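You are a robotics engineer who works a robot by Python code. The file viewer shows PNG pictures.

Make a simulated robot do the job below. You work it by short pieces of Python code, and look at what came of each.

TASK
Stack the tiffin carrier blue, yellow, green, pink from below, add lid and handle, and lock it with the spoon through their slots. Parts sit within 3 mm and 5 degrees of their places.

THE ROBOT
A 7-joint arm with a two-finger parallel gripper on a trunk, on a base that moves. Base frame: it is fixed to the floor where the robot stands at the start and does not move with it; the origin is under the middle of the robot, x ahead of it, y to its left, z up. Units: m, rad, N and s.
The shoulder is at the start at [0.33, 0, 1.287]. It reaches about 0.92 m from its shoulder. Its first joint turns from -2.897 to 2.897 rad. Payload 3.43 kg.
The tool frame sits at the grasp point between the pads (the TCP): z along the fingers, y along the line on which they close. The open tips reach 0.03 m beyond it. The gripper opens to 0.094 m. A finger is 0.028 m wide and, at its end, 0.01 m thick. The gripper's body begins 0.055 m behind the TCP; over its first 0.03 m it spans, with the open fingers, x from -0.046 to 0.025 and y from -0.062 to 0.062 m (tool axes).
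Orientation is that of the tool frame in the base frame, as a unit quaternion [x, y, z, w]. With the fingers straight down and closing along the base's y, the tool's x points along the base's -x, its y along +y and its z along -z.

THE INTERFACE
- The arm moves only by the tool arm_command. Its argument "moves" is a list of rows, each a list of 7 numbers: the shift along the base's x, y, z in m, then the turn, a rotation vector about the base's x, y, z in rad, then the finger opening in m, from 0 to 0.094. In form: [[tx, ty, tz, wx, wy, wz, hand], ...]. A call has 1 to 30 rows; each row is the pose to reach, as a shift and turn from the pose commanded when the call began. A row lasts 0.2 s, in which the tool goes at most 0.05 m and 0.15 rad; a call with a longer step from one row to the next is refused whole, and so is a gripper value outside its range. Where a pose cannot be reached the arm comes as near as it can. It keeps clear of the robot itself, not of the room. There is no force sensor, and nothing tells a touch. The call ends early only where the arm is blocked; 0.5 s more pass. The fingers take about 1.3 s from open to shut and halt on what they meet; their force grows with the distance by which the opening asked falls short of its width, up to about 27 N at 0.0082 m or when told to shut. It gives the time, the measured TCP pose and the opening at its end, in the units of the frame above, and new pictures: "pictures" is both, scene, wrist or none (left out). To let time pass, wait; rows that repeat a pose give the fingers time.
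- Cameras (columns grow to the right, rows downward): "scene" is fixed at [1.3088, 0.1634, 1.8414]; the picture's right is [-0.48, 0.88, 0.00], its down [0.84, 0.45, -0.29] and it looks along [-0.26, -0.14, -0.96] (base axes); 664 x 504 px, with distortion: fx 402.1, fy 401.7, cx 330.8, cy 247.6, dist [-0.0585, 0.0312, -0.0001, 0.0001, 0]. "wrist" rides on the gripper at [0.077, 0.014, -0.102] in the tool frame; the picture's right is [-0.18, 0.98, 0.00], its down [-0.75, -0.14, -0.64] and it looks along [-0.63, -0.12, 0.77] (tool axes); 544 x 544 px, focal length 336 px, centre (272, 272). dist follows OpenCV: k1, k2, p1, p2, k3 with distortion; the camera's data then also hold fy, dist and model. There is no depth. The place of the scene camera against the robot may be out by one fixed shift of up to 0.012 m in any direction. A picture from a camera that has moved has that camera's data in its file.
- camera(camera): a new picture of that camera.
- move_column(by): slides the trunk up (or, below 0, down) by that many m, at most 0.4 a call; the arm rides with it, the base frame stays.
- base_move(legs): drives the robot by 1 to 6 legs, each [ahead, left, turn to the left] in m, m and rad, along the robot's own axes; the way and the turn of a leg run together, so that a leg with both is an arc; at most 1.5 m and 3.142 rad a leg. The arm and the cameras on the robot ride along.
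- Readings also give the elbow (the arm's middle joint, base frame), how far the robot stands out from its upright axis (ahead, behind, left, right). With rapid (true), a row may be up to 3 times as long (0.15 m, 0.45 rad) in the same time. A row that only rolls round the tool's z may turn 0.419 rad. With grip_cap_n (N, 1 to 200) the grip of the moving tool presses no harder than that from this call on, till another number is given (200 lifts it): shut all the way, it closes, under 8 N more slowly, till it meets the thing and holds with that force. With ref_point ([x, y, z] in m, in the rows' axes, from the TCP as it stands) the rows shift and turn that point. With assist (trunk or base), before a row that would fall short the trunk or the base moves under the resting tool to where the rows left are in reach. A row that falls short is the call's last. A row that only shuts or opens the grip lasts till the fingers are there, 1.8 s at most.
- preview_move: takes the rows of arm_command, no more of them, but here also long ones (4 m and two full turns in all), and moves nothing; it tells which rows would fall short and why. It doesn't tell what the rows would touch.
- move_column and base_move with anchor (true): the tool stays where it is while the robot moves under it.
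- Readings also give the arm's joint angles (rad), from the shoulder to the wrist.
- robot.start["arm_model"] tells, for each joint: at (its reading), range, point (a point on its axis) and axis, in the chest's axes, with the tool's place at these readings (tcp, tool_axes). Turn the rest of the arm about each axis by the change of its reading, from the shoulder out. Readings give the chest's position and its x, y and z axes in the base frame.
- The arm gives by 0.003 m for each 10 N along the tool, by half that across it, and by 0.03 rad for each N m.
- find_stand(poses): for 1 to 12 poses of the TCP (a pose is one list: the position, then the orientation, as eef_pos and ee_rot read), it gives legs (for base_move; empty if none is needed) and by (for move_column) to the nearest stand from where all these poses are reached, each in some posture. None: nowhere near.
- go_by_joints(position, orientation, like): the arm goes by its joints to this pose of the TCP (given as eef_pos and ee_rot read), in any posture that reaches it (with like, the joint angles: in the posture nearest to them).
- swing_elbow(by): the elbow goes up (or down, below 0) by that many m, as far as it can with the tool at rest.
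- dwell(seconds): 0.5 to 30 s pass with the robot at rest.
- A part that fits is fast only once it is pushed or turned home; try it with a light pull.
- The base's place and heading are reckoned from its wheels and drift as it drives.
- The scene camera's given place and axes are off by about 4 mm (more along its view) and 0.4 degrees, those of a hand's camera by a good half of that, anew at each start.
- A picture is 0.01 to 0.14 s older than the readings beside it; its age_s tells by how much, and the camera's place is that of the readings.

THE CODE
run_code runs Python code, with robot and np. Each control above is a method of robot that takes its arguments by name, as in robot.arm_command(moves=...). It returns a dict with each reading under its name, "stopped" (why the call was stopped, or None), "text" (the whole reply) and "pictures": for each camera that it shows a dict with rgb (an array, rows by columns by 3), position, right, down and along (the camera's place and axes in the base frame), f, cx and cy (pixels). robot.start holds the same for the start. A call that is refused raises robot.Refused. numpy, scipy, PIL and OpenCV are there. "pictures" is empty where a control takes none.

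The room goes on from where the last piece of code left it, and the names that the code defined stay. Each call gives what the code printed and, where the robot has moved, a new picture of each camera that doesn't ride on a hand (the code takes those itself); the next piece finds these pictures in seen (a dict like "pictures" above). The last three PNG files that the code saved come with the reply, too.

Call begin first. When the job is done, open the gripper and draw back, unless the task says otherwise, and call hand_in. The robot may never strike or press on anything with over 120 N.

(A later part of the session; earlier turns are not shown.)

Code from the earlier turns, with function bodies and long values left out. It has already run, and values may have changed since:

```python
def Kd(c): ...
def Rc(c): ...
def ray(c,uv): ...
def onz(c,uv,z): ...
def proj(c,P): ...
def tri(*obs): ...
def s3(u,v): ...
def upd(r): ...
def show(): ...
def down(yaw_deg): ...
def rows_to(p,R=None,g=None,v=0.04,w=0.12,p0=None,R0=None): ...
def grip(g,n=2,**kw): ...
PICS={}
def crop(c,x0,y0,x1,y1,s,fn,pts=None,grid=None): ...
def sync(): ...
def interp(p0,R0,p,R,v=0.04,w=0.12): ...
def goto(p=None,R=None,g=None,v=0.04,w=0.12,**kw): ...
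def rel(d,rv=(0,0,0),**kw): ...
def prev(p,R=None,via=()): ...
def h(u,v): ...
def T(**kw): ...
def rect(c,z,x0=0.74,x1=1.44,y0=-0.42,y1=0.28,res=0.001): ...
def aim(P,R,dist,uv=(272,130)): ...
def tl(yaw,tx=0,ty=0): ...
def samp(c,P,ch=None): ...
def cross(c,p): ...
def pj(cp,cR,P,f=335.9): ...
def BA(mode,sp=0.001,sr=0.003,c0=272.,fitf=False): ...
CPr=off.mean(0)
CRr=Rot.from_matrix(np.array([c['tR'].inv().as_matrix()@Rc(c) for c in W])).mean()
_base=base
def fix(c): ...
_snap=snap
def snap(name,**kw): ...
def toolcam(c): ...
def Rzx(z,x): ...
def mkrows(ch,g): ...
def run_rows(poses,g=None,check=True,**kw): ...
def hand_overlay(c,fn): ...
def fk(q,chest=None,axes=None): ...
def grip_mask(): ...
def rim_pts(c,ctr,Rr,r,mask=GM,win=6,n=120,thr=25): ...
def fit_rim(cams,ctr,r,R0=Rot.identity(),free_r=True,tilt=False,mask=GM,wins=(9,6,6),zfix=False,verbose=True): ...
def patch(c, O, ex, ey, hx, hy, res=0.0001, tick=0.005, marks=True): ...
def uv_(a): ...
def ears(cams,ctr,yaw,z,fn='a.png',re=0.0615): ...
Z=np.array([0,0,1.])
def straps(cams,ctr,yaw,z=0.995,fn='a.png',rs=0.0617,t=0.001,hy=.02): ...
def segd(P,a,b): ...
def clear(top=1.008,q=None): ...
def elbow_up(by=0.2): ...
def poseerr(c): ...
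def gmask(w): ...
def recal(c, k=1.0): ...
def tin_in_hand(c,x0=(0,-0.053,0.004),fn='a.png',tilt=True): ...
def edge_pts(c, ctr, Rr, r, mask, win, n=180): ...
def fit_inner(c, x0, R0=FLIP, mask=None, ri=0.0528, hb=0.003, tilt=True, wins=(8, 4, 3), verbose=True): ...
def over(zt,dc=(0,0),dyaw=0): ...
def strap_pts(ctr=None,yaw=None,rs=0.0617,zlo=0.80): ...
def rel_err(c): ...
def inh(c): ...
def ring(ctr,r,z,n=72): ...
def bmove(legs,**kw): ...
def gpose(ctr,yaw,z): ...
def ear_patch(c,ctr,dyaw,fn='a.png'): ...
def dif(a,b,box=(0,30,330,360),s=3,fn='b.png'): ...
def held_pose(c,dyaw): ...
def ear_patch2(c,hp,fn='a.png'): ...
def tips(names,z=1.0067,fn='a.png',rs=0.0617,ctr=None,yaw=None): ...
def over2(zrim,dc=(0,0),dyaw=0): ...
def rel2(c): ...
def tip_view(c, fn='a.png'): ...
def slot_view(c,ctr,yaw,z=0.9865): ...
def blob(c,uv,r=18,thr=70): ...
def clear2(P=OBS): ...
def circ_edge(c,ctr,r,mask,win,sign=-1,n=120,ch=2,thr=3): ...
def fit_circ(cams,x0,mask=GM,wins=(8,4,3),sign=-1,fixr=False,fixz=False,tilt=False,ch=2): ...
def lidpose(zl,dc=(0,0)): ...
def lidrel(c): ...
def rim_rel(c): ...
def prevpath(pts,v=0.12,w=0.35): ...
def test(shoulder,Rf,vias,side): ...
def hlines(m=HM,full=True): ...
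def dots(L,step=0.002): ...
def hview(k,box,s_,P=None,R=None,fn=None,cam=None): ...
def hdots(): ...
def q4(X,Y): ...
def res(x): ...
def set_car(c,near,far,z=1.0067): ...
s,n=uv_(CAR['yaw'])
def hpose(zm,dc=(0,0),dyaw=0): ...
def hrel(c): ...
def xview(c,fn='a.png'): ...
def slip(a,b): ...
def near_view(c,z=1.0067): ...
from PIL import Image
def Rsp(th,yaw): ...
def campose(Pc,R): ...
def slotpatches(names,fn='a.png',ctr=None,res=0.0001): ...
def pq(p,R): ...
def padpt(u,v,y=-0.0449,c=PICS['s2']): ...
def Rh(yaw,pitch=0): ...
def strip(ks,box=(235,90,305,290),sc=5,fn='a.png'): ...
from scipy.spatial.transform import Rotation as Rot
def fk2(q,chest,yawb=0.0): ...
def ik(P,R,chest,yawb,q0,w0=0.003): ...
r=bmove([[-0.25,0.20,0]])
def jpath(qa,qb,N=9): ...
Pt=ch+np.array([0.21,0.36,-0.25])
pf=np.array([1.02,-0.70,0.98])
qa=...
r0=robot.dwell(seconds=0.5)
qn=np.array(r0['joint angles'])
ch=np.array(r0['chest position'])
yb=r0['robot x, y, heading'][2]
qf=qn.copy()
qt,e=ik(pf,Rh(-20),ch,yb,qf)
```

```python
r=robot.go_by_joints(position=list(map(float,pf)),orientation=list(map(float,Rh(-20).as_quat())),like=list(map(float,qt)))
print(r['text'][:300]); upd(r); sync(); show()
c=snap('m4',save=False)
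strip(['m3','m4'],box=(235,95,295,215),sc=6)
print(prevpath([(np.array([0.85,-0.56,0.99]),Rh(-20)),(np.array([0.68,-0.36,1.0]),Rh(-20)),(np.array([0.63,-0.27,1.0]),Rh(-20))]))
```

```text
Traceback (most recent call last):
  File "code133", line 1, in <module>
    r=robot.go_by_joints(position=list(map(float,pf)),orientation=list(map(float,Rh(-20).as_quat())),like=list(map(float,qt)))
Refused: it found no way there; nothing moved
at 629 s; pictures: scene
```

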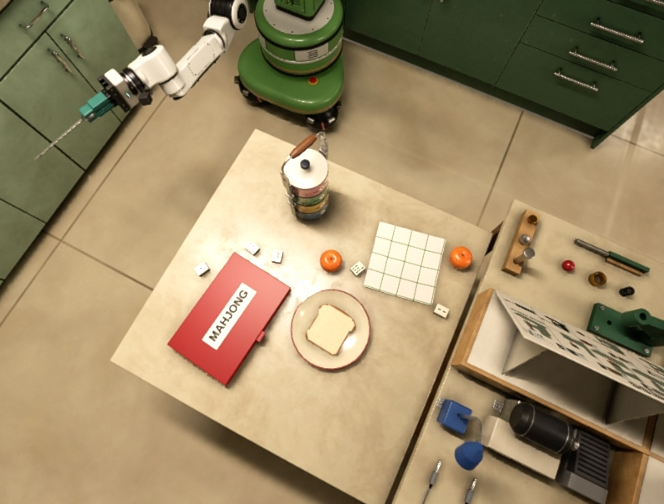

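```python
way=[]
for j5,j6 in [(-0.7,-0.55),(-0.2,-0.55),(0.3,-0.55),(0.8,-0.55),(1.3,-0.55),(1.5,-0.3),(1.5,0.0),(1.5,0.3),(1.5,0.6)]:
    q=qn.copy(); q[4]=j5; q[5]=j6
    # keep tool y as upright as possible
    best=max(np.linspace(-1.5,2.9,441),key=lambda a: fk2(np.r_[q[:6],a],ch,yb)[1][2,1])
    q[6]=best
    P,Rt,_=fk2(q,ch,yb); way.append((P,Rot.from_matrix(Rt),q))
    print(np.round(q,2),np.round(P,2),np.round(Rt[:,2],2),np.round(P+0.2*Rt[:,2],2))
print(prevpath([(w[0],w[1]) for w in way]))
```

```text
[-0.71  0.18  0.63  1.64 -0.7  -0.55  2.16] [ 1.03 -0.7   0.91] [ 0.94 -0.24 -0.24] [ 1.21 -0.75  0.86]
[-0.71  0.18  0.63  1.64 -0.2  -0.55  1.66] [ 1.03 -0.66  0.86] [ 0.95  0.01 -0.32] [ 1.22 -0.66  0.8 ]
[-0.71  0.18  0.63  1.64  0.3  -0.55  1.15] [ 1.04 -0.6   0.84] [ 0.92  0.26 -0.28] [ 1.22 -0.55  0.78]
[-0.71  0.18  0.63  1.64  0.8  -0.55  0.68] [ 1.03 -0.54  0.85] [ 0.88  0.46 -0.13] [ 1.21 -0.45  0.82]
[-0.71  0.18  0.63  1.64  1.3  -0.55  0.25] [ 1.02 -0.49  0.88] [0.82 0.56 0.1 ] [ 1.18 -0.38  0.9 ]
[-0.71  0.18  0.63  1.64  1.5  -0.3   0.03] [ 1.04 -0.52  0.91] [0.91 0.35 0.22] [ 1.22 -0.45  0.95]
[-0.71  0.18  0.63  1.64  1.5   0.   -0.04] [ 1.05 -0.58  0.91] [0.97 0.06 0.22] [ 1.25 -0.57  0.95]
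[-0.71  0.18  0.63  1.64  1.5   0.3  -0.1 ] [ 1.05 -0.64  0.9 ] [ 0.95 -0.24  0.19] [ 1.24 -0.69  0.94]
[-0.71  0.18  0.63  1.64  1.5   0.6  -0.16] [ 1.02 -0.7   0.89] [ 0.84 -0.52  0.16] [ 1.19 -0.8   0.92]
(9, 'every row is in reach')
at 629 s; pictures: scene
```

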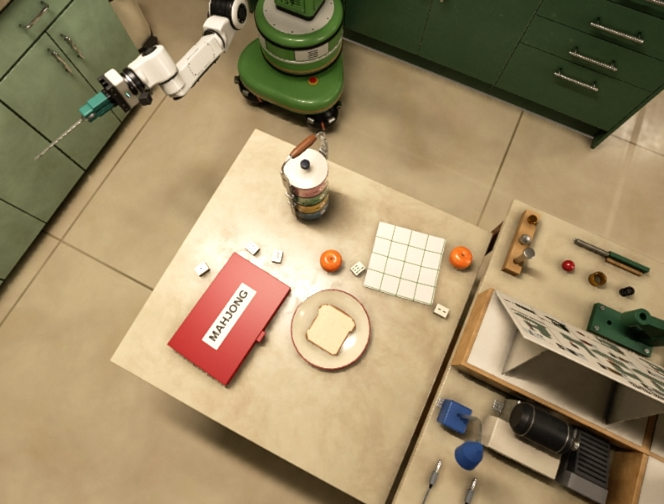

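```python
r=robot.move_column(by=0.08); upd(r); sync()
r0=robot.dwell(seconds=0.5); qn=np.array(r0['joint angles']); ch=np.array(r0['chest position']); yb=r0['robot x, y, heading'][2]
for j5,j6,dj1 in [(-0.5,-0.5,0.08),(0.3,-0.5,0.15),(1.0,-0.45,0.18),(1.5,-0.3,0.18),(1.5,0.3,0.1),(1.5,0.65,0.0)]:
    q=qn.copy(); q[4]=j5; q[5]=j6; q[0]+=dj1
    q[6]=max(np.linspace(-1.5,2.9,441),key=lambda a: fk2(np.r_[q[:6],a],ch,yb)[1][2,1])
    P,Rt,_=fk2(q,ch,yb)
    print('to',np.round(q,2),np.round(P,2),np.round(P+0.2*Rt[:,2],2))
    r=robot.go_by_joints(position=list(map(float,P)),orientation=list(map(float,Rot.from_matrix(Rt).as_quat())),like=list(map(float,q)))
    upd(r); sync(); print(r['stopped'],r['joint angles'],r['eef_pos'],r['width'])
    if r['stopped'] or np.abs(np.array(r['joint angles'])-q).max()>0.6: break
c=snap('m4',save=False)
strip(['m3','m4'],box=(235,95,295,215),sc=6)
```

```text
to [-0.62  0.18  0.62  1.64 -0.5  -0.5   1.97] [ 1.03 -0.73  0.98] [ 1.22 -0.77  0.93]
None [-0.595, 0.176, 0.583, 1.637, -0.503, -0.501, 1.986] [1.0297, -0.7342, 0.9779] 0.0077
to [-0.55  0.18  0.62  1.64  0.3  -0.5   1.16] [ 1.04 -0.7   0.93] [ 1.23 -0.68  0.88]
None [-0.532, 0.176, 0.585, 1.637, 0.286, -0.49, 1.182] [1.0412, -0.7006, 0.9287] 0.0077
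to [-0.52  0.18  0.62  1.64  1.   -0.45  0.51] [ 1.05 -0.65  0.95] [ 1.24 -0.59  0.95]
None [-0.499, 0.178, 0.585, 1.637, 1.004, -0.44, 0.511] [1.05, -0.6487, 0.9492] 0.0077
to [-0.52  0.18  0.62  1.64  1.5  -0.3   0.03] [ 1.05 -0.64  0.99] [ 1.25 -0.6   1.03]
None [-0.466, 0.176, 0.546, 1.639, 1.499, -0.288, 0.045] [1.0537, -0.637, 0.9854] 0.0077
to [-0.6   0.18  0.62  1.64  1.5   0.3  -0.1 ] [ 1.05 -0.71  0.98] [ 1.23 -0.77  1.02]
None [-0.564, 0.176, 0.569, 1.639, 1.508, 0.305, -0.099] [1.0445, -0.7079, 0.981] 0.0077
to [-0.7   0.18  0.62  1.64  1.5   0.65 -0.16] [ 1.02 -0.71  0.97] [ 1.18 -0.82  1.  ]
None [-0.656, 0.176, 0.555, 1.637, 1.508, 0.668, -0.159] [1.0192, -0.7098, 0.9727] 0.0077
Traceback (most recent call last):
  File "code135", line 11, in <module>
    c=snap('m4',save=False)
  File "code12", line 22, in snap
    def snap(name,**kw): return fix(_snap(name,**kw))
                                ~~~^^^^^^^^^^^^^^^^^^
  File "code12", line 17, in fix
    p,R=base(c,'avg');c['P']=p;c['R']=R
        ~~~~^^^^^^^^^
TypeError: 'tuple' object is not callable
at 641 s; pictures: scene
```

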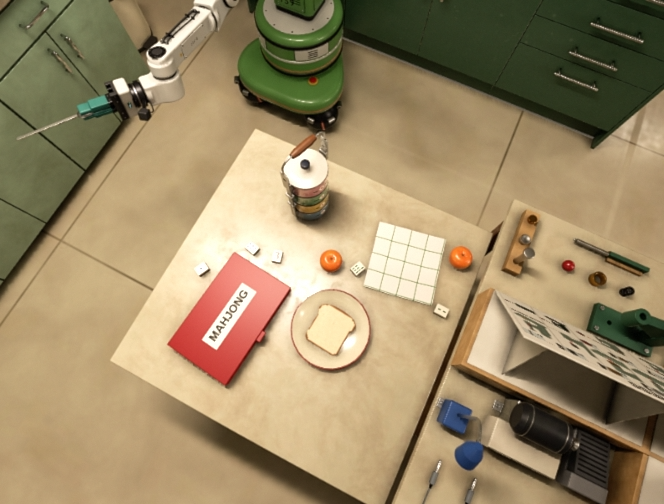

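```python
def base(c,mode):
    if mode!='avg': return _base(c,mode)
    raw=c.get('raw',c)
    R2=Rot.from_matrix(Rc(raw))*CRr.inv()
    R=Rot.concatenate([R2,c['tR']]).mean()
    p=0.5*(c['tp']+raw['position']-R.apply(CPr))
    return p,R
c=snap('m4',save=False); poseerr(c); print(s,n,callable(Rc))
strip(['m3','m4'],box=(235,95,295,215),sc=6)
print(prevpath([(np.array([0.85,-0.58,1.0]),Rh(-25)),(np.array([0.68,-0.38,1.0]),Rh(-22)),(np.array([0.63,-0.29,1.0]),Rh(-20))]))
```

```text
true-cmd [ 0.0009  0.0008 -0.0004] [-0.0002 -0.0004  0.0024]
[ 0.9473 -0.3202  0.    ] [0.3202 0.9473 0.    ] True
(6, 'every row is in reach')
at 641 s; pictures: scene, a.png
```

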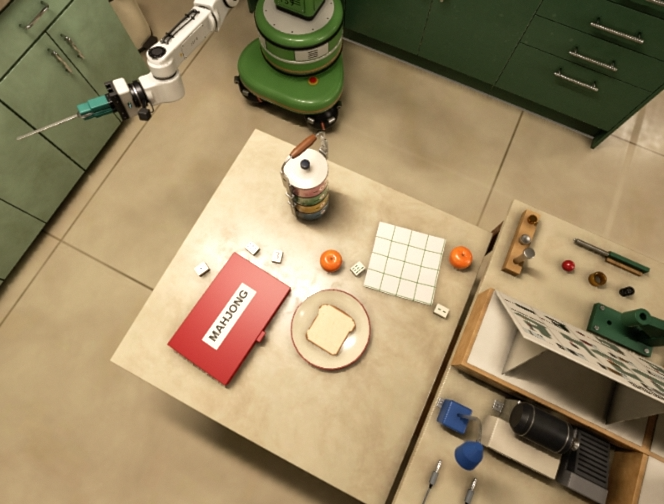

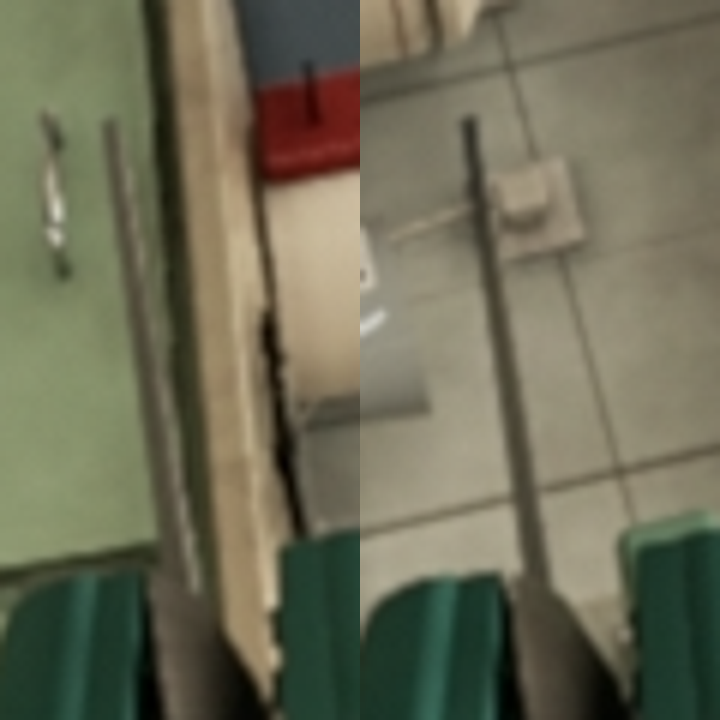

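```python
EX,EY,EZ=np.eye(3)
ims=[patch(toolcam(PICS[k]),np.array([0,0,0.12]),EZ,-EY,0.11,0.025,0.00015,0.005) for k in ('m0','m3','m4','k6')]
Image.fromarray(np.vstack(ims)).save('a.png')
c=PICS['k6']
for nm,Pw in [('neck',[1.0728,-0.402,0.741]),('tip',[1.0737,-0.2455,0.7402])]:
    print(nm,c['R'].inv().apply(np.array(Pw)-c['P']), PICS['k8']['R'].inv().apply(np.array(Pw)-PICS['k8']['P']),proj(c,np.array(Pw)))
```

```text
neck [-0.001  -0.0022  0.0409] [-0.0008 -0.0035  0.0395] [[270.2768 205.3651]]
tip [-0.0013 -0.0026  0.1974] [-0.0013 -0.0056  0.196 ] [[270.4006 113.4573]]
at 641 s; pictures: a.png
```

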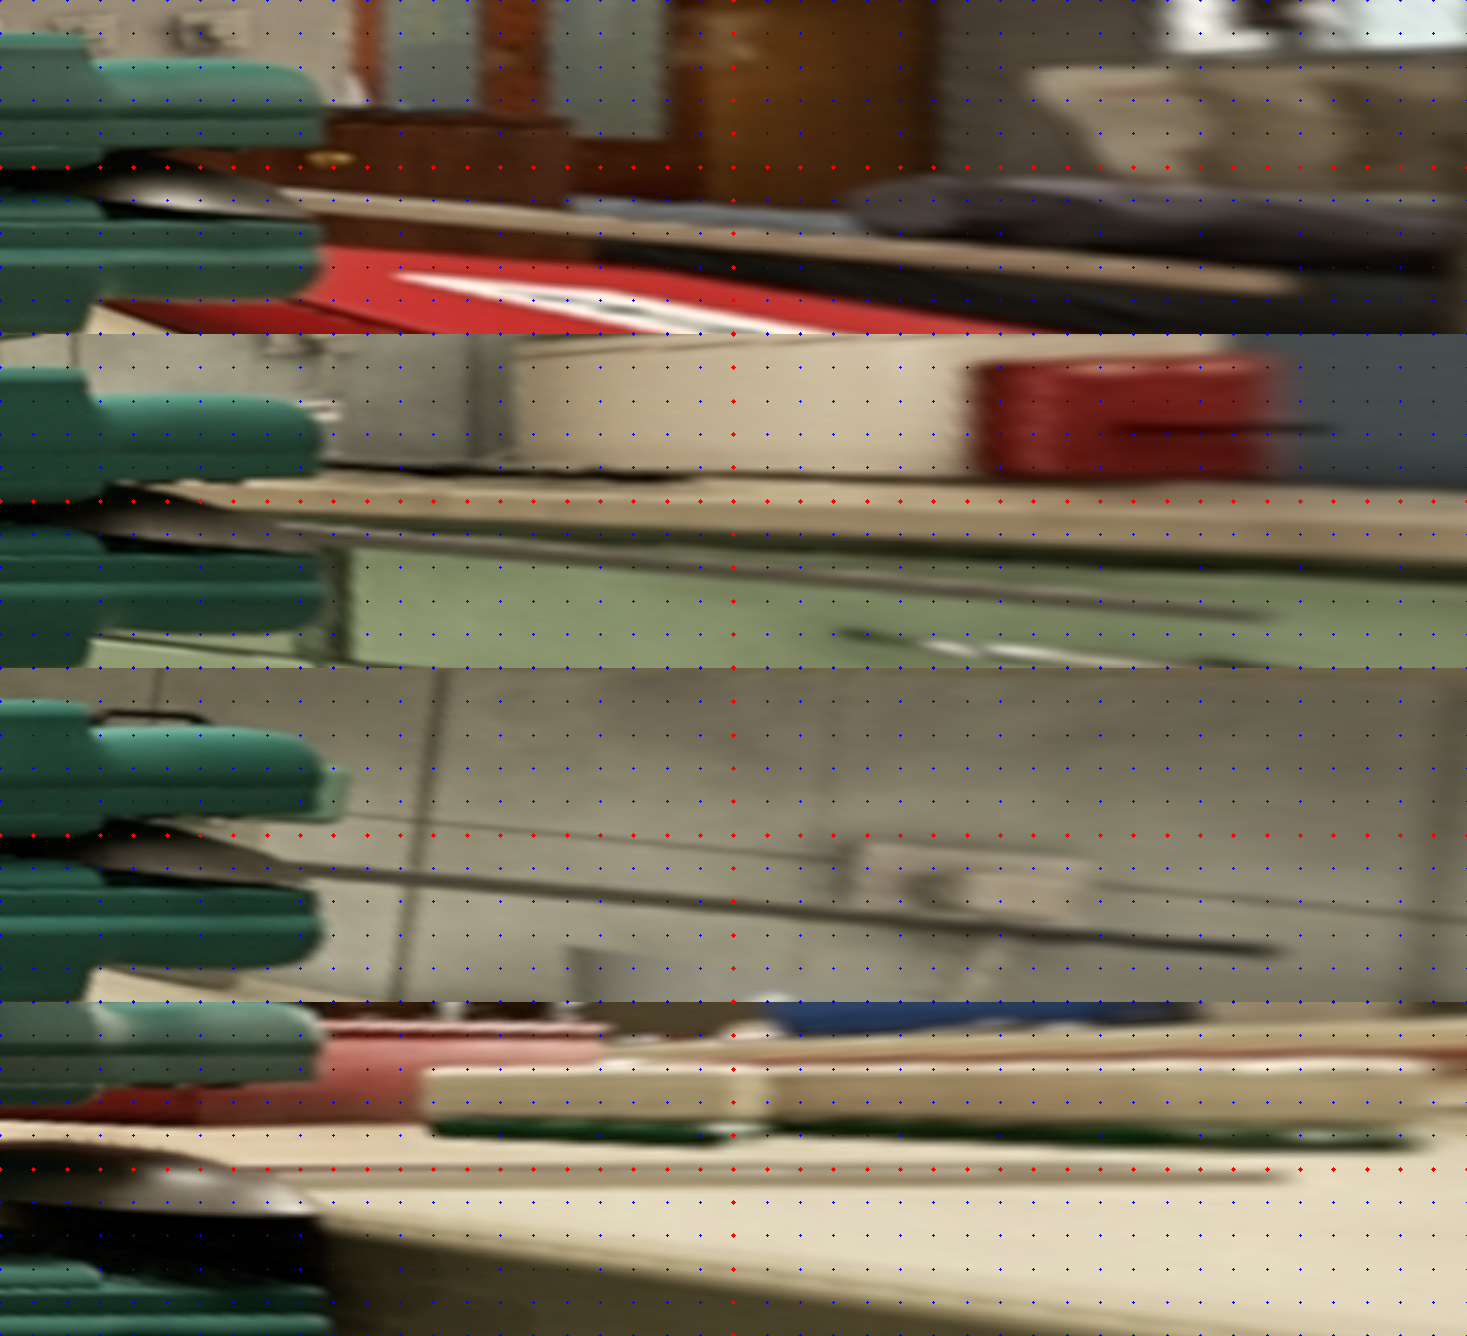

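```python
SPT=np.array([-0.0010,-0.01736,0.1957]); SPN=np.array([-0.0008,-0.0041,0.0395])
SPD=(SPT-SPN)/np.linalg.norm(SPT-SPN)
def Rspoon(yaw,pitch=0.0,roll=0.0):
    ss,nn=uv_(yaw); t=np.radians(pitch)
    d=ss*np.cos(t)+Z*np.sin(t)
    xl=EX-SPD*(EX@SPD); xl/=np.linalg.norm(xl)
    A_=np.c_[xl,np.cross(SPD,xl),SPD]; B_=np.c_[nn,np.cross(d,nn),d]
    return Rot.from_rotvec(d*np.radians(roll))*Rot.from_matrix(B_@A_.T)
goto(np.array([0.85,-0.58,1.0]),Rspoon(-25),v=0.03,w=0.06); show()
goto(np.array([0.68,-0.38,1.0]),Rspoon(-22),v=0.03,w=0.06); show()
r=robot.move_column(by=-0.06,anchor=True); upd(r); sync(); show()
```

```text
t 643.5 p [ 0.8503 -0.5815  0.9977] q [0.5688 0.3669 0.3988 0.6187] w 0.0077 
 j [-0.953, -0.234, 0.291, 2.155, 1.73, 1.107, -0.361] elbow [0.3995, -0.715, 0.9593] base [0.09, -0.6685, -0.013] chest [0.4212, -0.6673, 1.3297]
t 645.8 p [ 0.6808 -0.3792  0.9977] q [0.5597 0.3798 0.4118 0.6107] w 0.0077 
 j [-1.196, -0.028, -0.22, 1.963, 1.408, 1.735, -0.387] elbow [0.4236, -0.6428, 0.9578] base [0.09, -0.6685, -0.013] chest [0.4212, -0.6673, 1.3297]
t 647.4 p [ 0.681  -0.379   0.9975] q [0.56  0.38  0.412 0.61 ] w 0.0077 
 j [-1.244, -0.005, -0.18, 2.108, 1.384, 1.716, -0.557] elbow [0.4266, -0.6321, 0.9023] base [0.09, -0.6685, -0.013] chest [0.4207, -0.6683, 1.2718]
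at 647 s; pictures: scene
```

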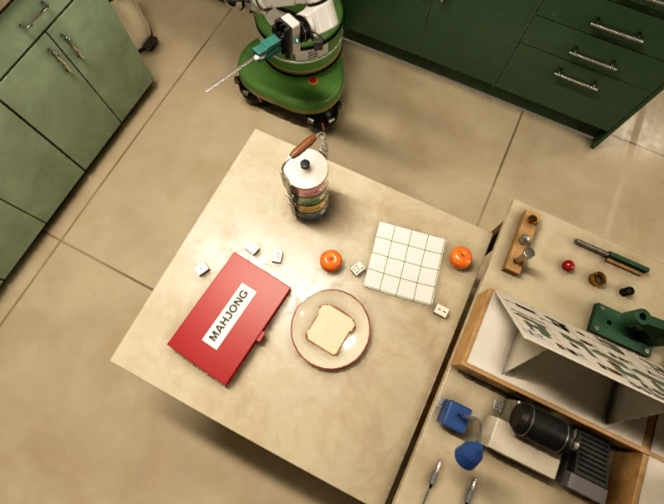

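```python
goto(np.array([0.62,-0.33,1.0]),Rspoon(-20),v=0.03,w=0.06); show()
r=robot.swing_elbow(by=0.06); upd(r); print(r['text'][:200]); show()
```

```text
t 648.4 p [ 0.6188 -0.3329  1.0011] q [0.5549 0.389  0.421  0.6029] w 0.0077 
 j [-1.342, 0.086, -0.286, 2.012, 1.314, 1.873, -0.586] elbow [0.4283, -0.5966, 0.9056] base [0.09, -0.6685, -0.015] chest [0.4207, -0.6684, 1.2718]
clock: 651.7
eef_pos: [0.6194, -0.3322, 1.0002]
ee_rot: [0.554, 0.39, 0.422, 0.603]
width: 0.0077
joint angles: [-2.752, 0.616, 1.58, 1.981, 0.935, 1.253, -0.319]
elbow: [0.2406, -0.5474, 0.9683]
trun
t 651.7 p [ 0.6194 -0.3322  1.0002] q [0.5538 0.3899 0.4219 0.6028] w 0.0077 
 j [-2.752, 0.616, 1.58, 1.981, 0.935, 1.253, -0.319] elbow [0.2406, -0.5474, 0.9683] base [0.09, -0.6685, -0.013] chest [0.4204, -0.6669, 1.2706]
at 652 s; pictures: scene
```

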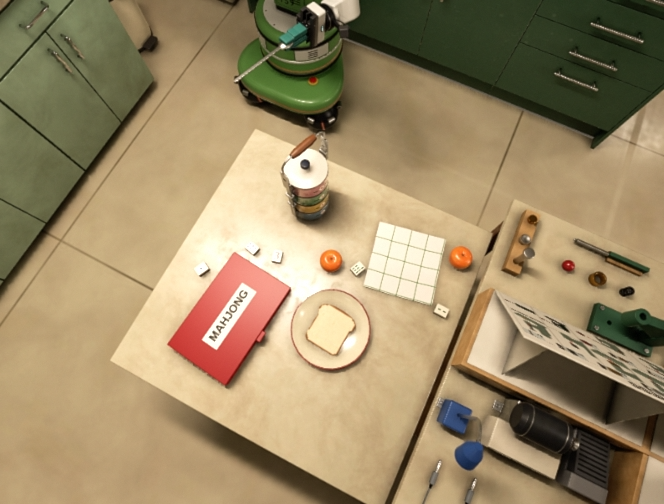

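```python
goto(np.array([0.60,-0.285,1.0]),Rspoon(-20),v=0.02,w=0.06); show()
r=bmove([[0,0.20,0]])
robot.dwell(seconds=0.5)
c=snap('i0',save=True); poseerr(c)
```

```text
t 653.5 p [ 0.5987 -0.2885  1.0004] q [0.5538 0.3899 0.4219 0.6028] w 0.0077 
 j [-2.625, 0.667, 1.433, 1.82, 0.864, 1.325, -0.271] elbow [0.2387, -0.5173, 0.9856] base [0.09, -0.6685, -0.013] chest [0.4205, -0.6669, 1.2705]
t 655.9 p [ 0.6032 -0.0921  1.0003] q [0.5549 0.389  0.421  0.6029] w 0.0077 
 j [-2.623, 0.667, 1.433, 1.82, 0.864, 1.325, -0.271] elbow [0.2408, -0.317, 0.9869] base [0.0945, -0.4674, -0.019] chest [0.425, -0.4709, 1.2697]
[0.55, 0.45, 0.517, 0.335]
true-cmd [ 0.0005  0.0003 -0.0002] [ 0.     -0.0006  0.001 ]
at 657 s; pictures: scene, i0.png
```

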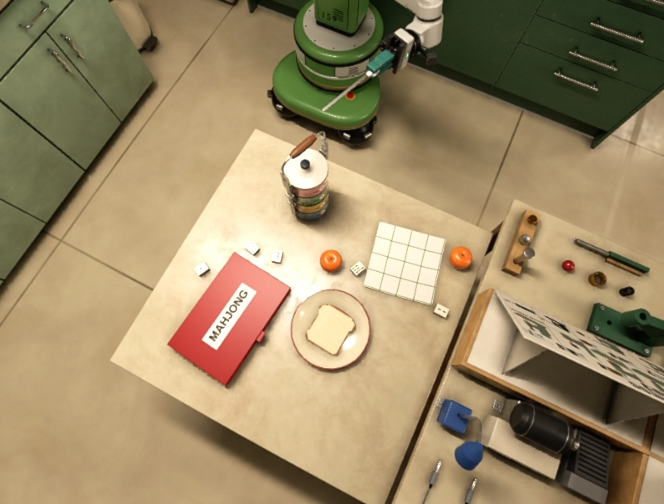

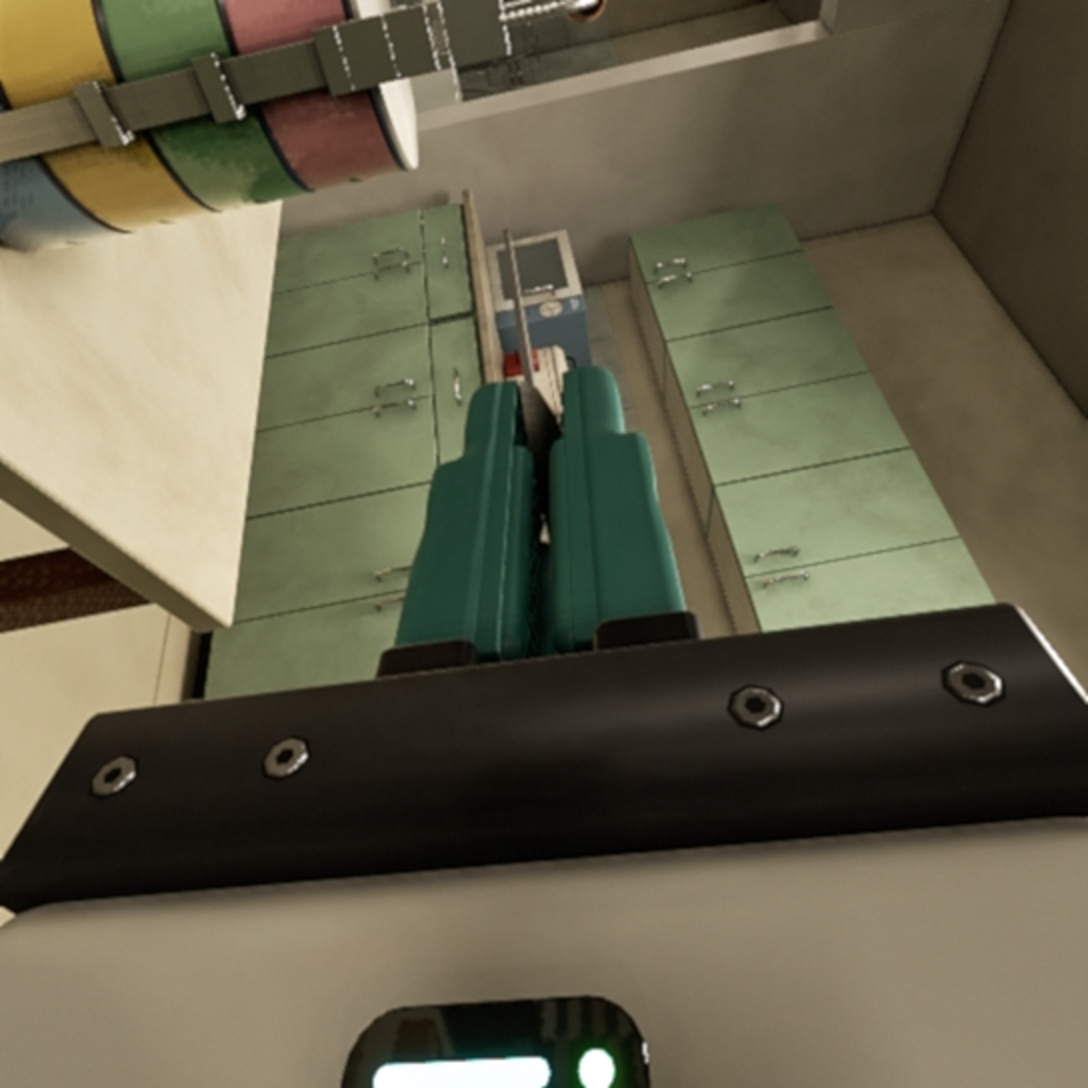

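```python
r=bmove([[0,0.05,0]])
YW=-18.2; s,n=uv_(YW)
SL=np.array([0.9215,-0.132,0.987])   # provisional centre of the slot axis
def spose(ds,dn=0,dz=0,dyaw=0,pitch=0,roll=0):
    R=Rspoon(YW+dyaw,pitch,roll)
    return SL+ds*s+dn*n+dz*Z-R.apply(SPT),R
for nm,ds,dn,dyaw in [('i1',-0.115,-0.072,0),('i2',-0.115,0.0,0),('i3',-0.115,0.06,0)]:
    goto(*spose(ds,dn,0,dyaw),v=0.02,w=0.06); robot.dwell(seconds=0.5)
    c=snap(nm,save=True); poseerr(c); show()
```

```text
t 658.7 p [ 0.6037 -0.0407  0.9996] q [0.5549 0.389  0.421  0.6029] w 0.0077 
 j [-2.623, 0.667, 1.433, 1.82, 0.864, 1.325, -0.271] elbow [0.2424, -0.2699, 0.9812] base [0.0907, -0.4172, -0.015] chest [0.4246, -0.4205, 1.2707]
[0.55, 0.45, 0.517, 0.331]
true-cmd [ 0.0019 -0.0018  0.0001] [ 0.0005 -0.0025  0.0036]
t 661.2 p [ 0.6048 -0.104   0.9887] q [0.5469 0.3969 0.4339 0.5959] w 0.0077 
 j [-2.855, 0.735, 1.745, 2.012, 0.827, 1.15, -0.194] elbow [0.1994, -0.3154, 0.9919] base [0.0907, -0.4173, -0.015] chest [0.4245, -0.4206, 1.2708]
true-cmd [ 0.0005 -0.0015  0.0018] [ 0.0004 -0.0031  0.0033]
t 663.5 p [ 0.626  -0.0365  0.9896] q [0.5462 0.3971 0.4342 0.5962] w 0.0077 
 j [-2.58, 0.745, 1.525, 1.787, 0.791, 1.183, -0.168] elbow [0.2344, -0.2524, 1.0007] base [0.0907, -0.4173, -0.015] chest [0.4246, -0.4206, 1.2708]
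true-cmd [ 0.0004 -0.003   0.0023] [ 0.0006 -0.0023  0.0027]
t 665.6 p [0.6438 0.0199 0.9897] q [0.5469 0.3969 0.4339 0.5959] w 0.0077 
 j [-2.353, 0.792, 1.363, 1.564, 0.747, 1.225, -0.119] elbow [0.265, -0.2018, 1.0163] base [0.0907, -0.4173, -0.015] chest [0.4246, -0.4206, 1.2708]
at 666 s; pictures: scene, i1.png, i2.png, i3.png
```

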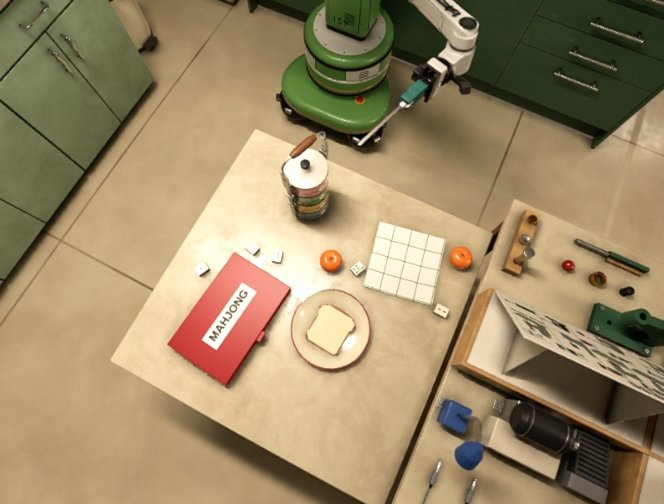

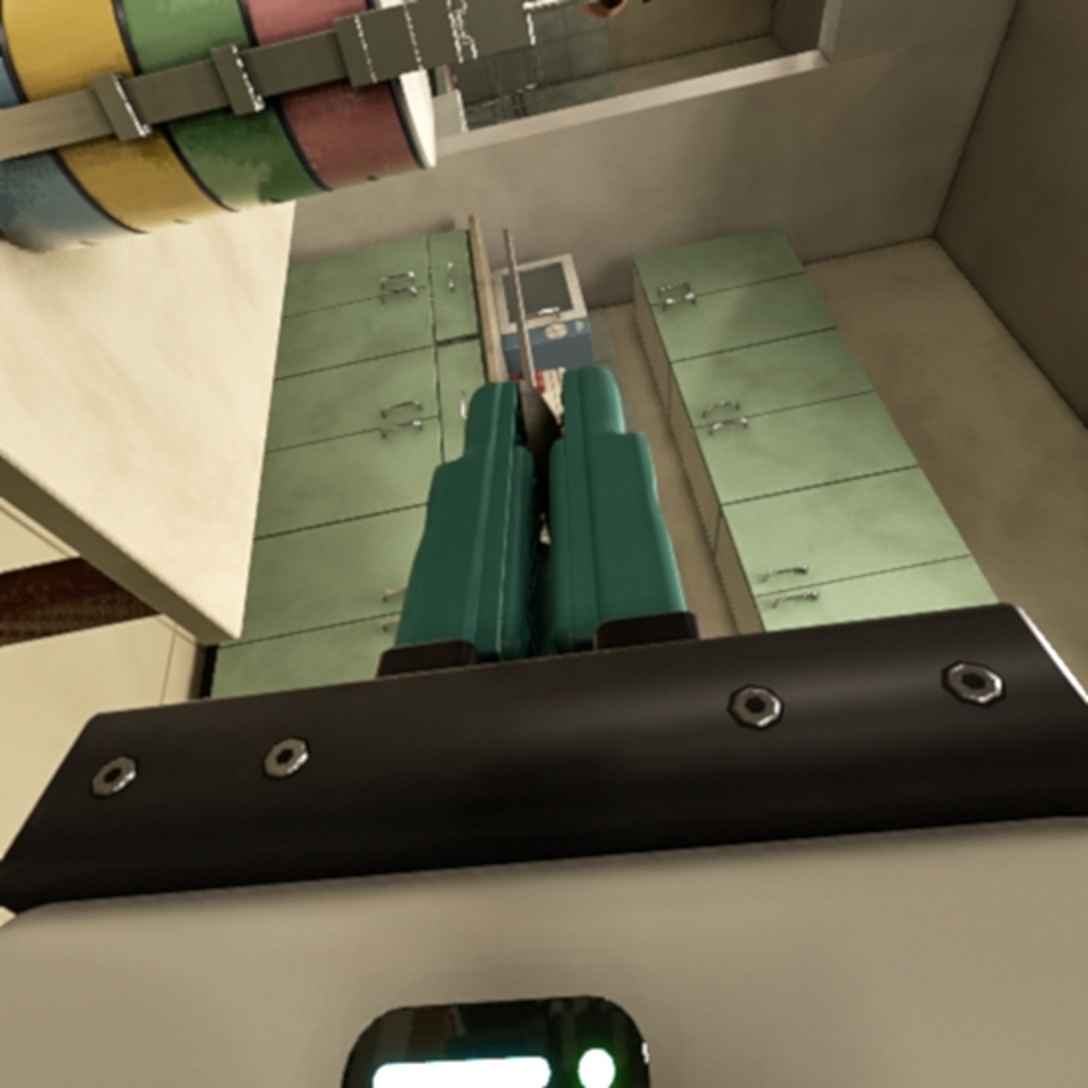

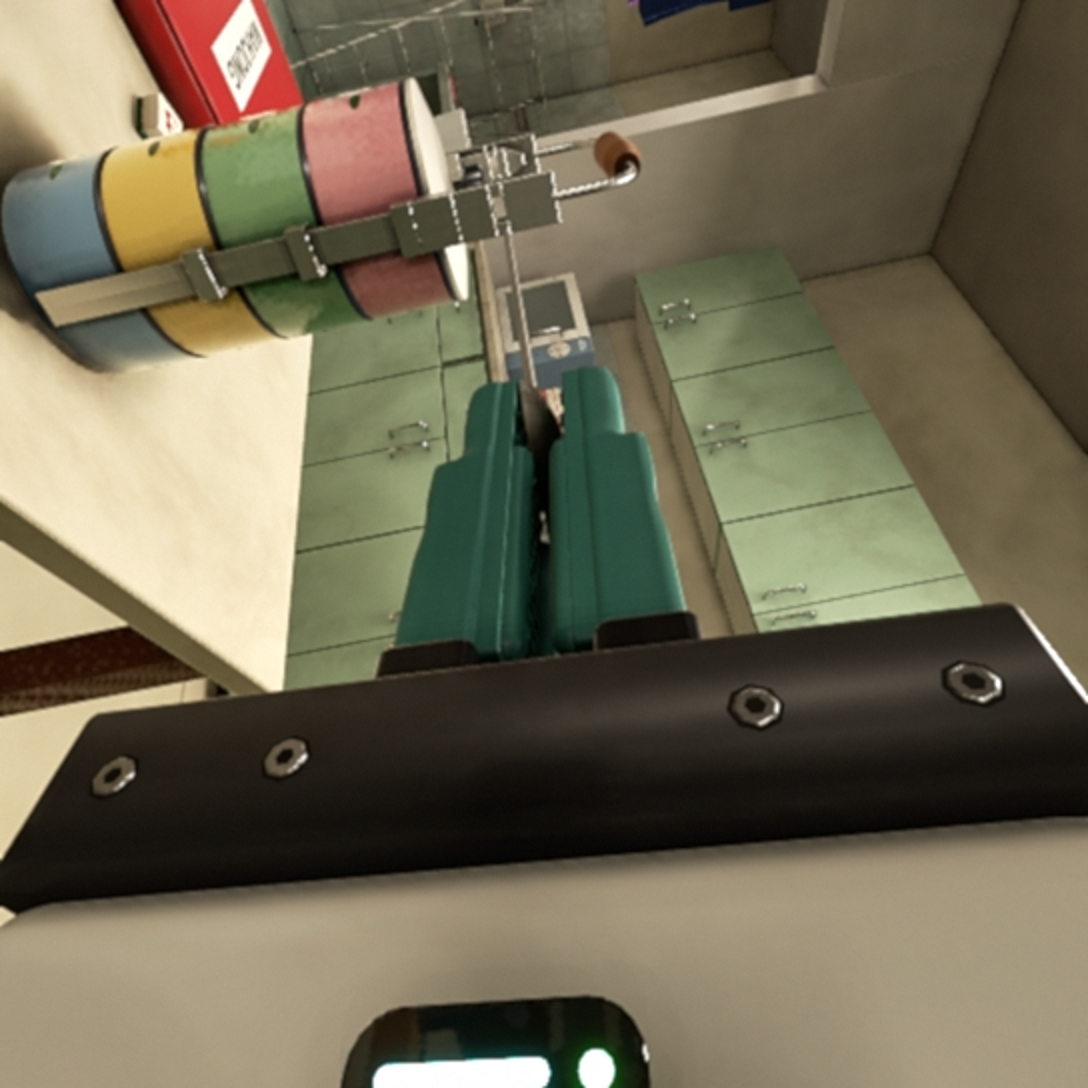

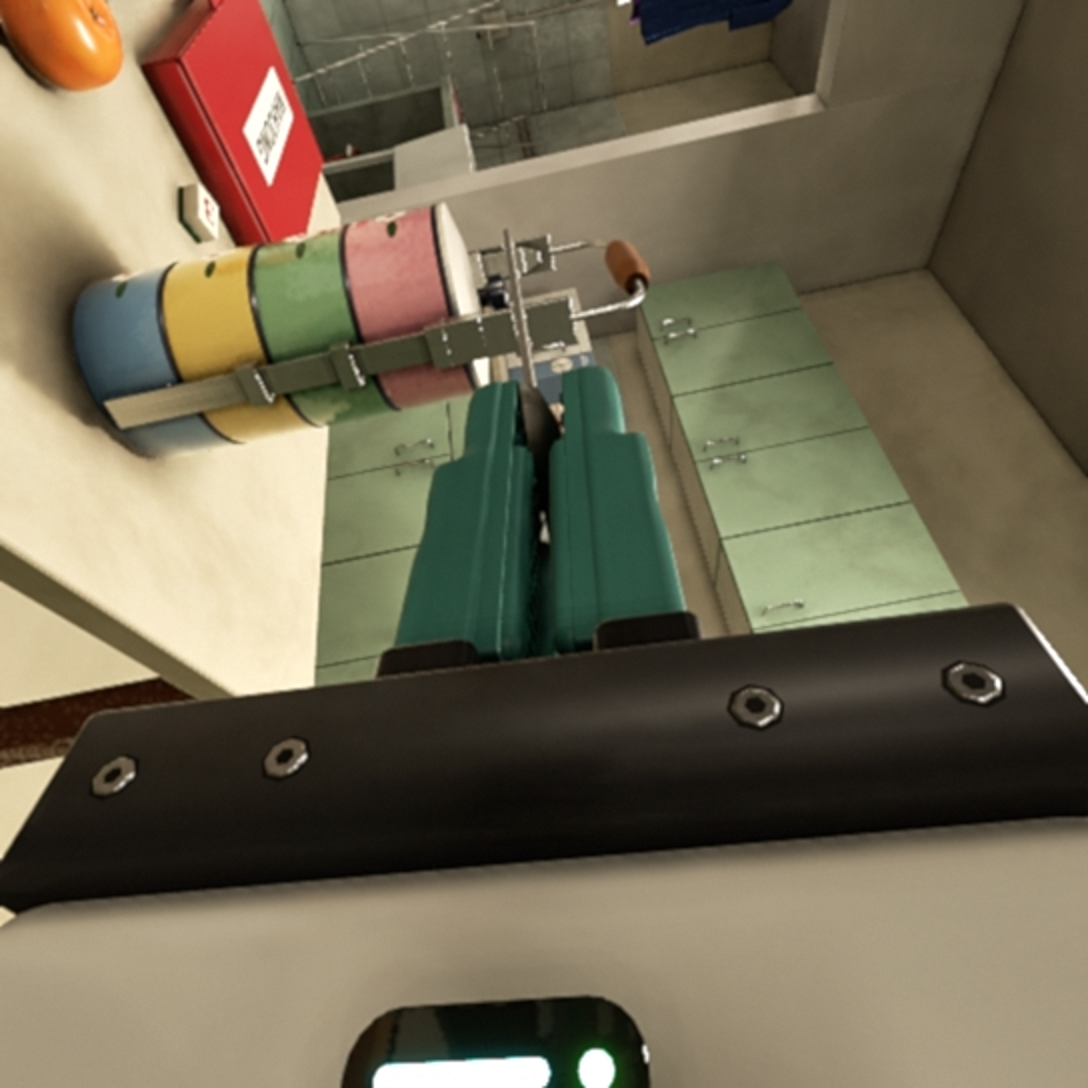

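```python
for nm,ds,dn,dz in [('i4',-0.07,0.06,0.02),('i5',-0.10,0.0,0.025)]:
    if nm=='i5': goto(*spose(-0.10,0.06,0.025),v=0.02)
    goto(*spose(ds,dn,dz),v=0.02,w=0.06); robot.dwell(seconds=0.5)
    c=snap(nm,save=False); poseerr(c)
def slotp(names,fn='a.png',res=0.0002,hx=0.026,hy=0.04,planes=(-0.0666,0.0602)):
    rows=[]
    for ss in planes:
        rows.append(np.hstack([patch(PICS[k],SL+ss*s,-n,-Z,hx,hy,res,0.005) for k in names]))
    Image.fromarray(np.vstack(rows)).save(fn)
slotp(['i1','i2','i3','i4','i5'])
```

```text
true-cmd [ 0.0001 -0.0008  0.0004] [ 0.0013 -0.0019  0.0022]
err [-0.002  -0.0039  0.0004] [ 0.0016 -0.0036  0.0041]
true-cmd [-0.001  -0.0018 -0.0018] [ 0.0003 -0.0025  0.0021]
at 671 s; pictures: scene, a.png
```

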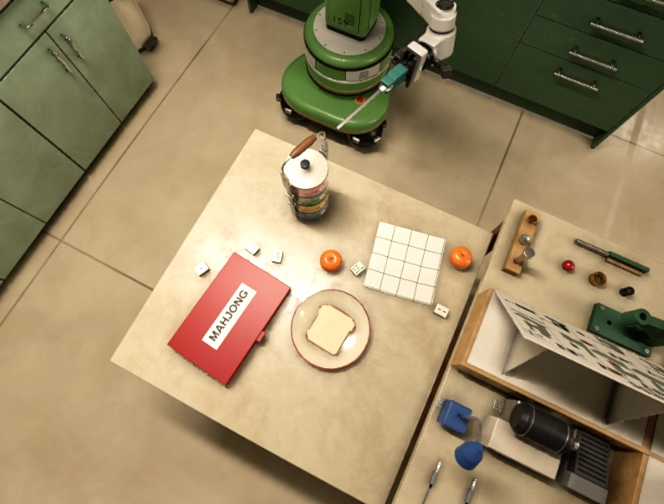

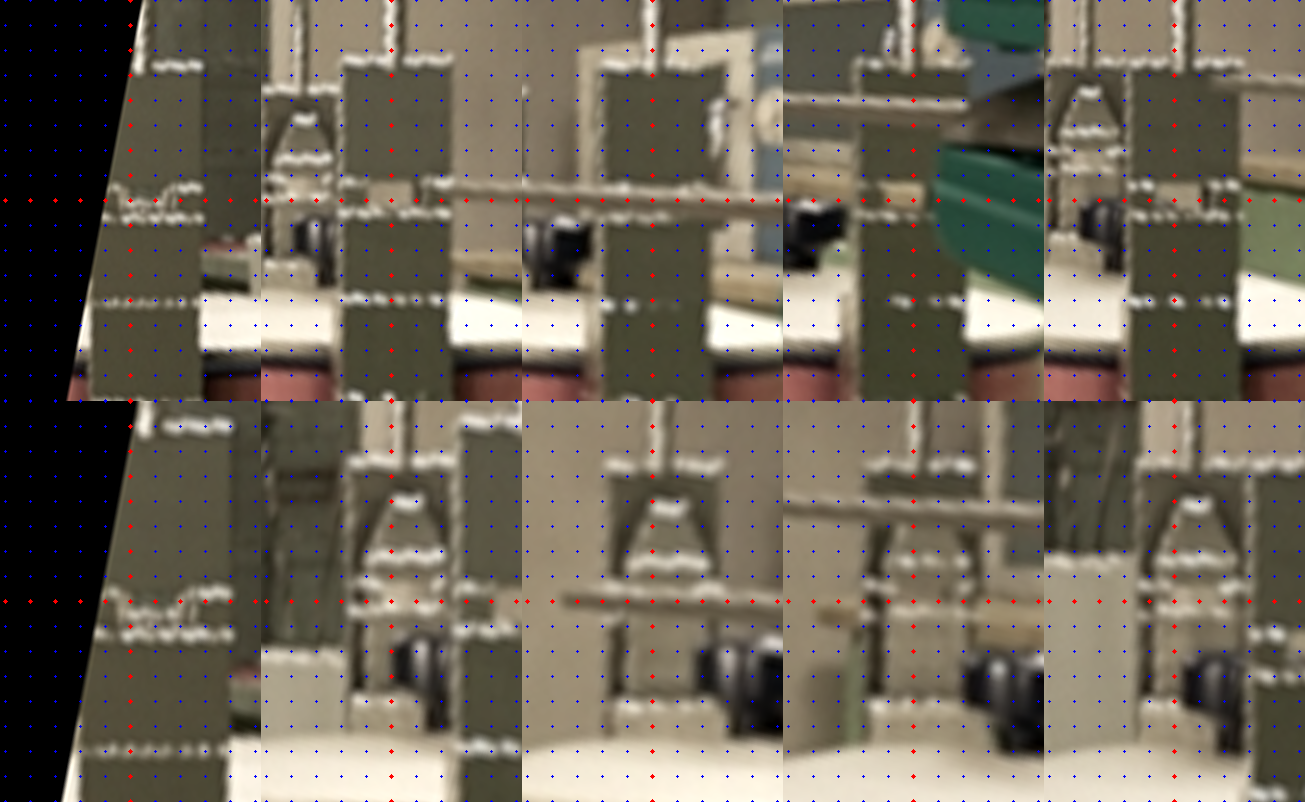

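```python
SL=SL+0.006*s-0.0037*n; YW=-19.2; s,n=uv_(YW); print(SL)
import cv2
def rel_sp(c):
    t=c['P']+c['R'].apply(SPT)-SL; d=c['R'].apply(SPD)
    T_=np.array([t@s,t@n,t[2]]); D_=np.array([d@s,d@n,d[2]])
    at=lambda x:(T_+D_*(x-T_[0])/D_[0])[1:]
    return T_,D_,at(-0.0666),at(0.0602)
def sview(k,res=0.0001,hx=0.02,hy=0.03):
    c=PICS[k]; T_,D_,an,af=rel_sp(c)
    print(k,'tip s,n,z mm',np.round(T_*1e3,1),'yaw/pitch deg',np.round(np.degrees(D_[1:]),2),'at near',np.round(an*1e3,1),'at far',np.round(af*1e3,1))
    out=[]
    for ss,a in ((-0.0666,an),(0.0602,af)):
        im=np.ascontiguousarray(patch(c,SL+ss*s,-n,-Z,hx,hy,res,0.005))
        cx,cy=(hx-a[0])/res,(hy-a[1])/res
        for sx in (-1,1):
            for sy in (-1,1):
                cv2.circle(im,(int(round(cx+sx*0.004/res)),int(round(cy+sy*0.0011/res))),2,(0,255,0),-1)
        out.append(im)
    return np.vstack(out)
def sviews(ks,fn='a.png',**kw): Image.fromarray(np.hstack([sview(k,**kw) for k in ks])).save(fn)
print(prevpath([spose(-0.08),spose(0.0),spose(0.088)]))
goto(*spose(-0.10),v=0.01); goto(*spose(-0.079),v=0.005); robot.dwell(seconds=0.5)
c=snap('j0',save=False); show()
sviews(['i4','i5','j0'])
```

```text
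[ 0.926  -0.1374  0.987 ]
(3, 'every row is in reach')
t 675.0 p [ 0.6665 -0.0457  0.989 ] q [0.5522 0.3902 0.4272 0.6003] w 0.0077 
 j [-2.496, 0.735, 1.529, 1.803, 0.822, 1.114, -0.18] elbow [0.2472, -0.2384, 0.9977] base [0.0907, -0.4173, -0.015] chest [0.4251, -0.4202, 1.2699]
i4 tip s,n,z mm [-76.7  62.1  20.7] yaw/pitch deg [1.13 0.08] at near [62.3 20.7] at far [64.8 20.9]
i5 tip s,n,z mm [-106.4    0.3   23.6] yaw/pitch deg [1.12 0.13] at near [ 1.  23.7] at far [ 3.5 24. ]
j0 tip s,n,z mm [-77.6  -0.2   1.6] yaw/pitch deg [-0.2   0.07] at near [-0.3  1.6] at far [-0.7  1.7]
at 675 s; pictures: scene, a.png
```

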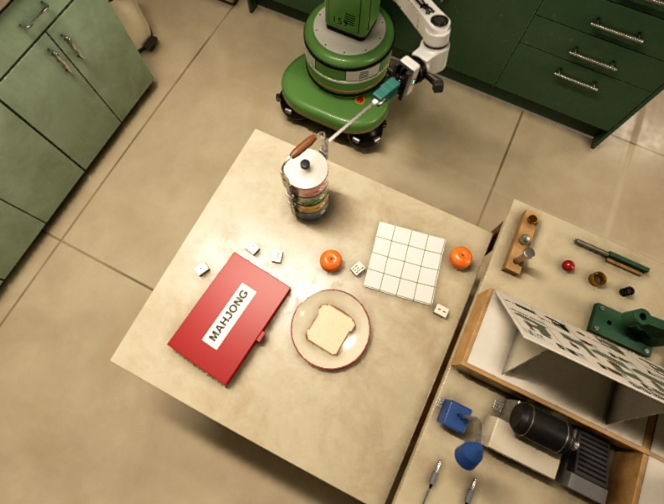

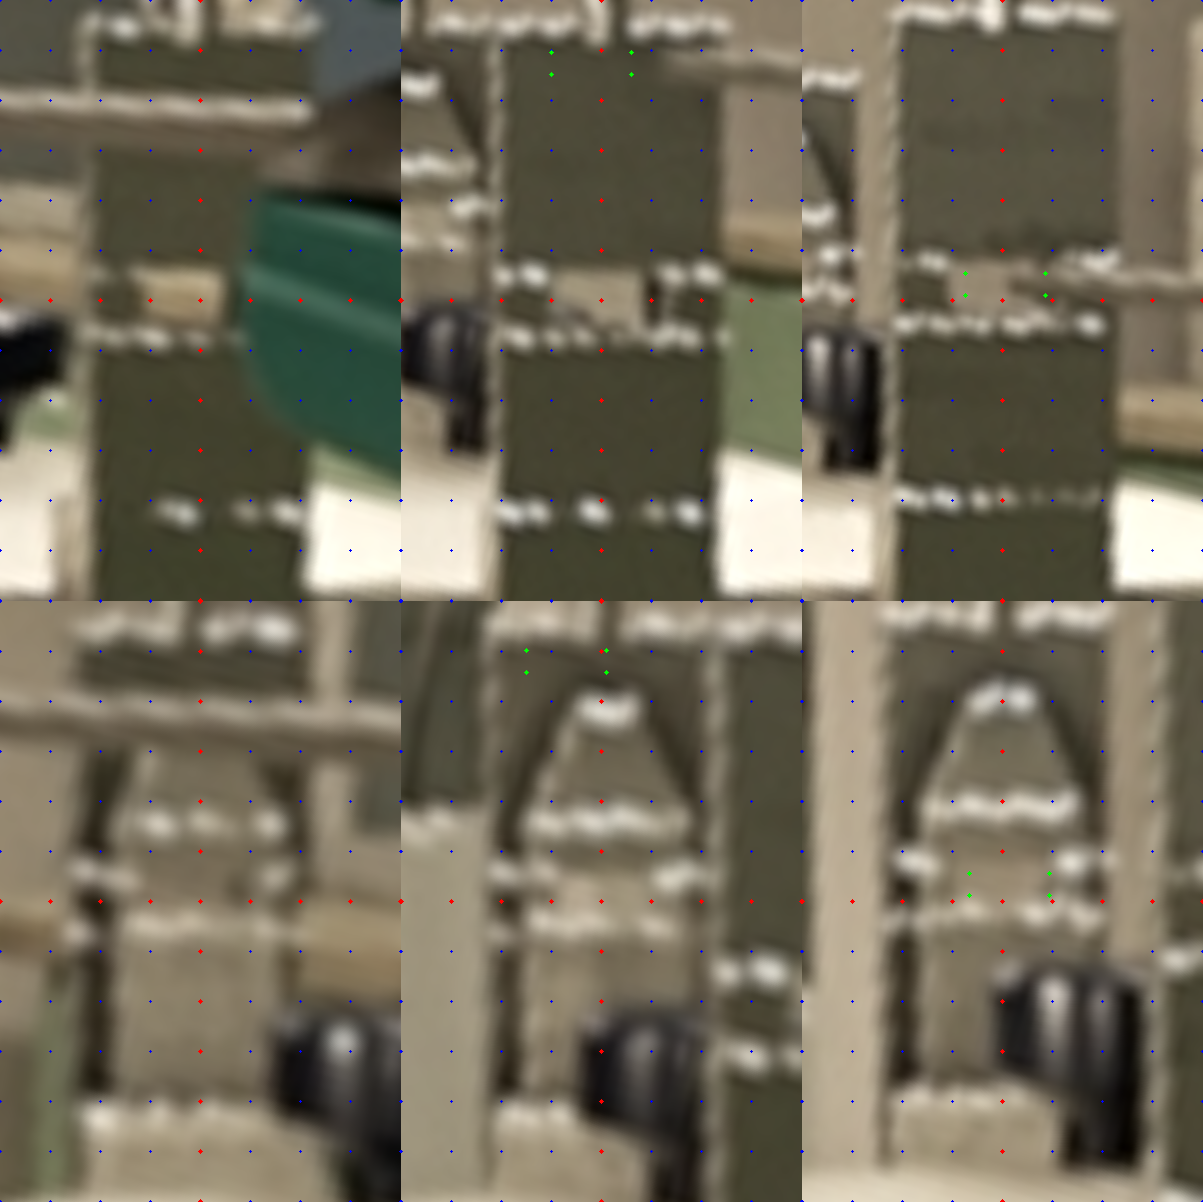

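```python
SC0=_snap('sc0',cam='scene',save=False)
def lidshift(ref=None):
    ref=SC0 if ref is None else ref
    cs=_snap('sc1',cam='scene',save=False)
    g=lambda c_:cv2.GaussianBlur(cv2.cvtColor(np.ascontiguousarray(c_['rgb'][150:200,278:322]),cv2.COLOR_RGB2GRAY).astype(np.float32),(0,0),0.8)
    W_=np.eye(2,3,dtype=np.float32)
    cc,W_=cv2.findTransformECC(g(ref),g(cs),W_,cv2.MOTION_TRANSLATION,(3,50,1e-5),None,1)
    a=onz(ref,(304,172),0.96); b=onz(ref,(304+W_[0,2],172+W_[1,2]),0.96)
    print('   lid shift s,n mm',np.round([(b-a)@s*1e3,(b-a)@n*1e3],2),'cc',round(cc,3))
    return (b-a)@s
COR=dict(dn=0.0005,dz=-0.0005,dyaw=0.1,pitch=0.0)
def adv(ds,nm,v=0.002):
    goto(*spose(ds,**COR),v=v,w=0.02); robot.dwell(seconds=0.5)
    snap(nm,save=False); return lidshift()
lidshift()
adv(-0.0715,'j1')
sviews(['j0','j1'])
```

```text
lid shift s,n mm [ 0.01 -0.01] cc 1.0
   lid shift s,n mm [ 0.01 -0.  ] cc 1.0
j0 tip s,n,z mm [-77.6  -0.2   1.6] yaw/pitch deg [-0.2   0.07] at near [-0.3  1.6] at far [-0.7  1.7]
j1 tip s,n,z mm [-71.2   1.1   0.6] yaw/pitch deg [-0.16  0.03] at near [1.1 0.6] at far [0.7 0.7]
at 679 s; pictures: scene, a.png
```

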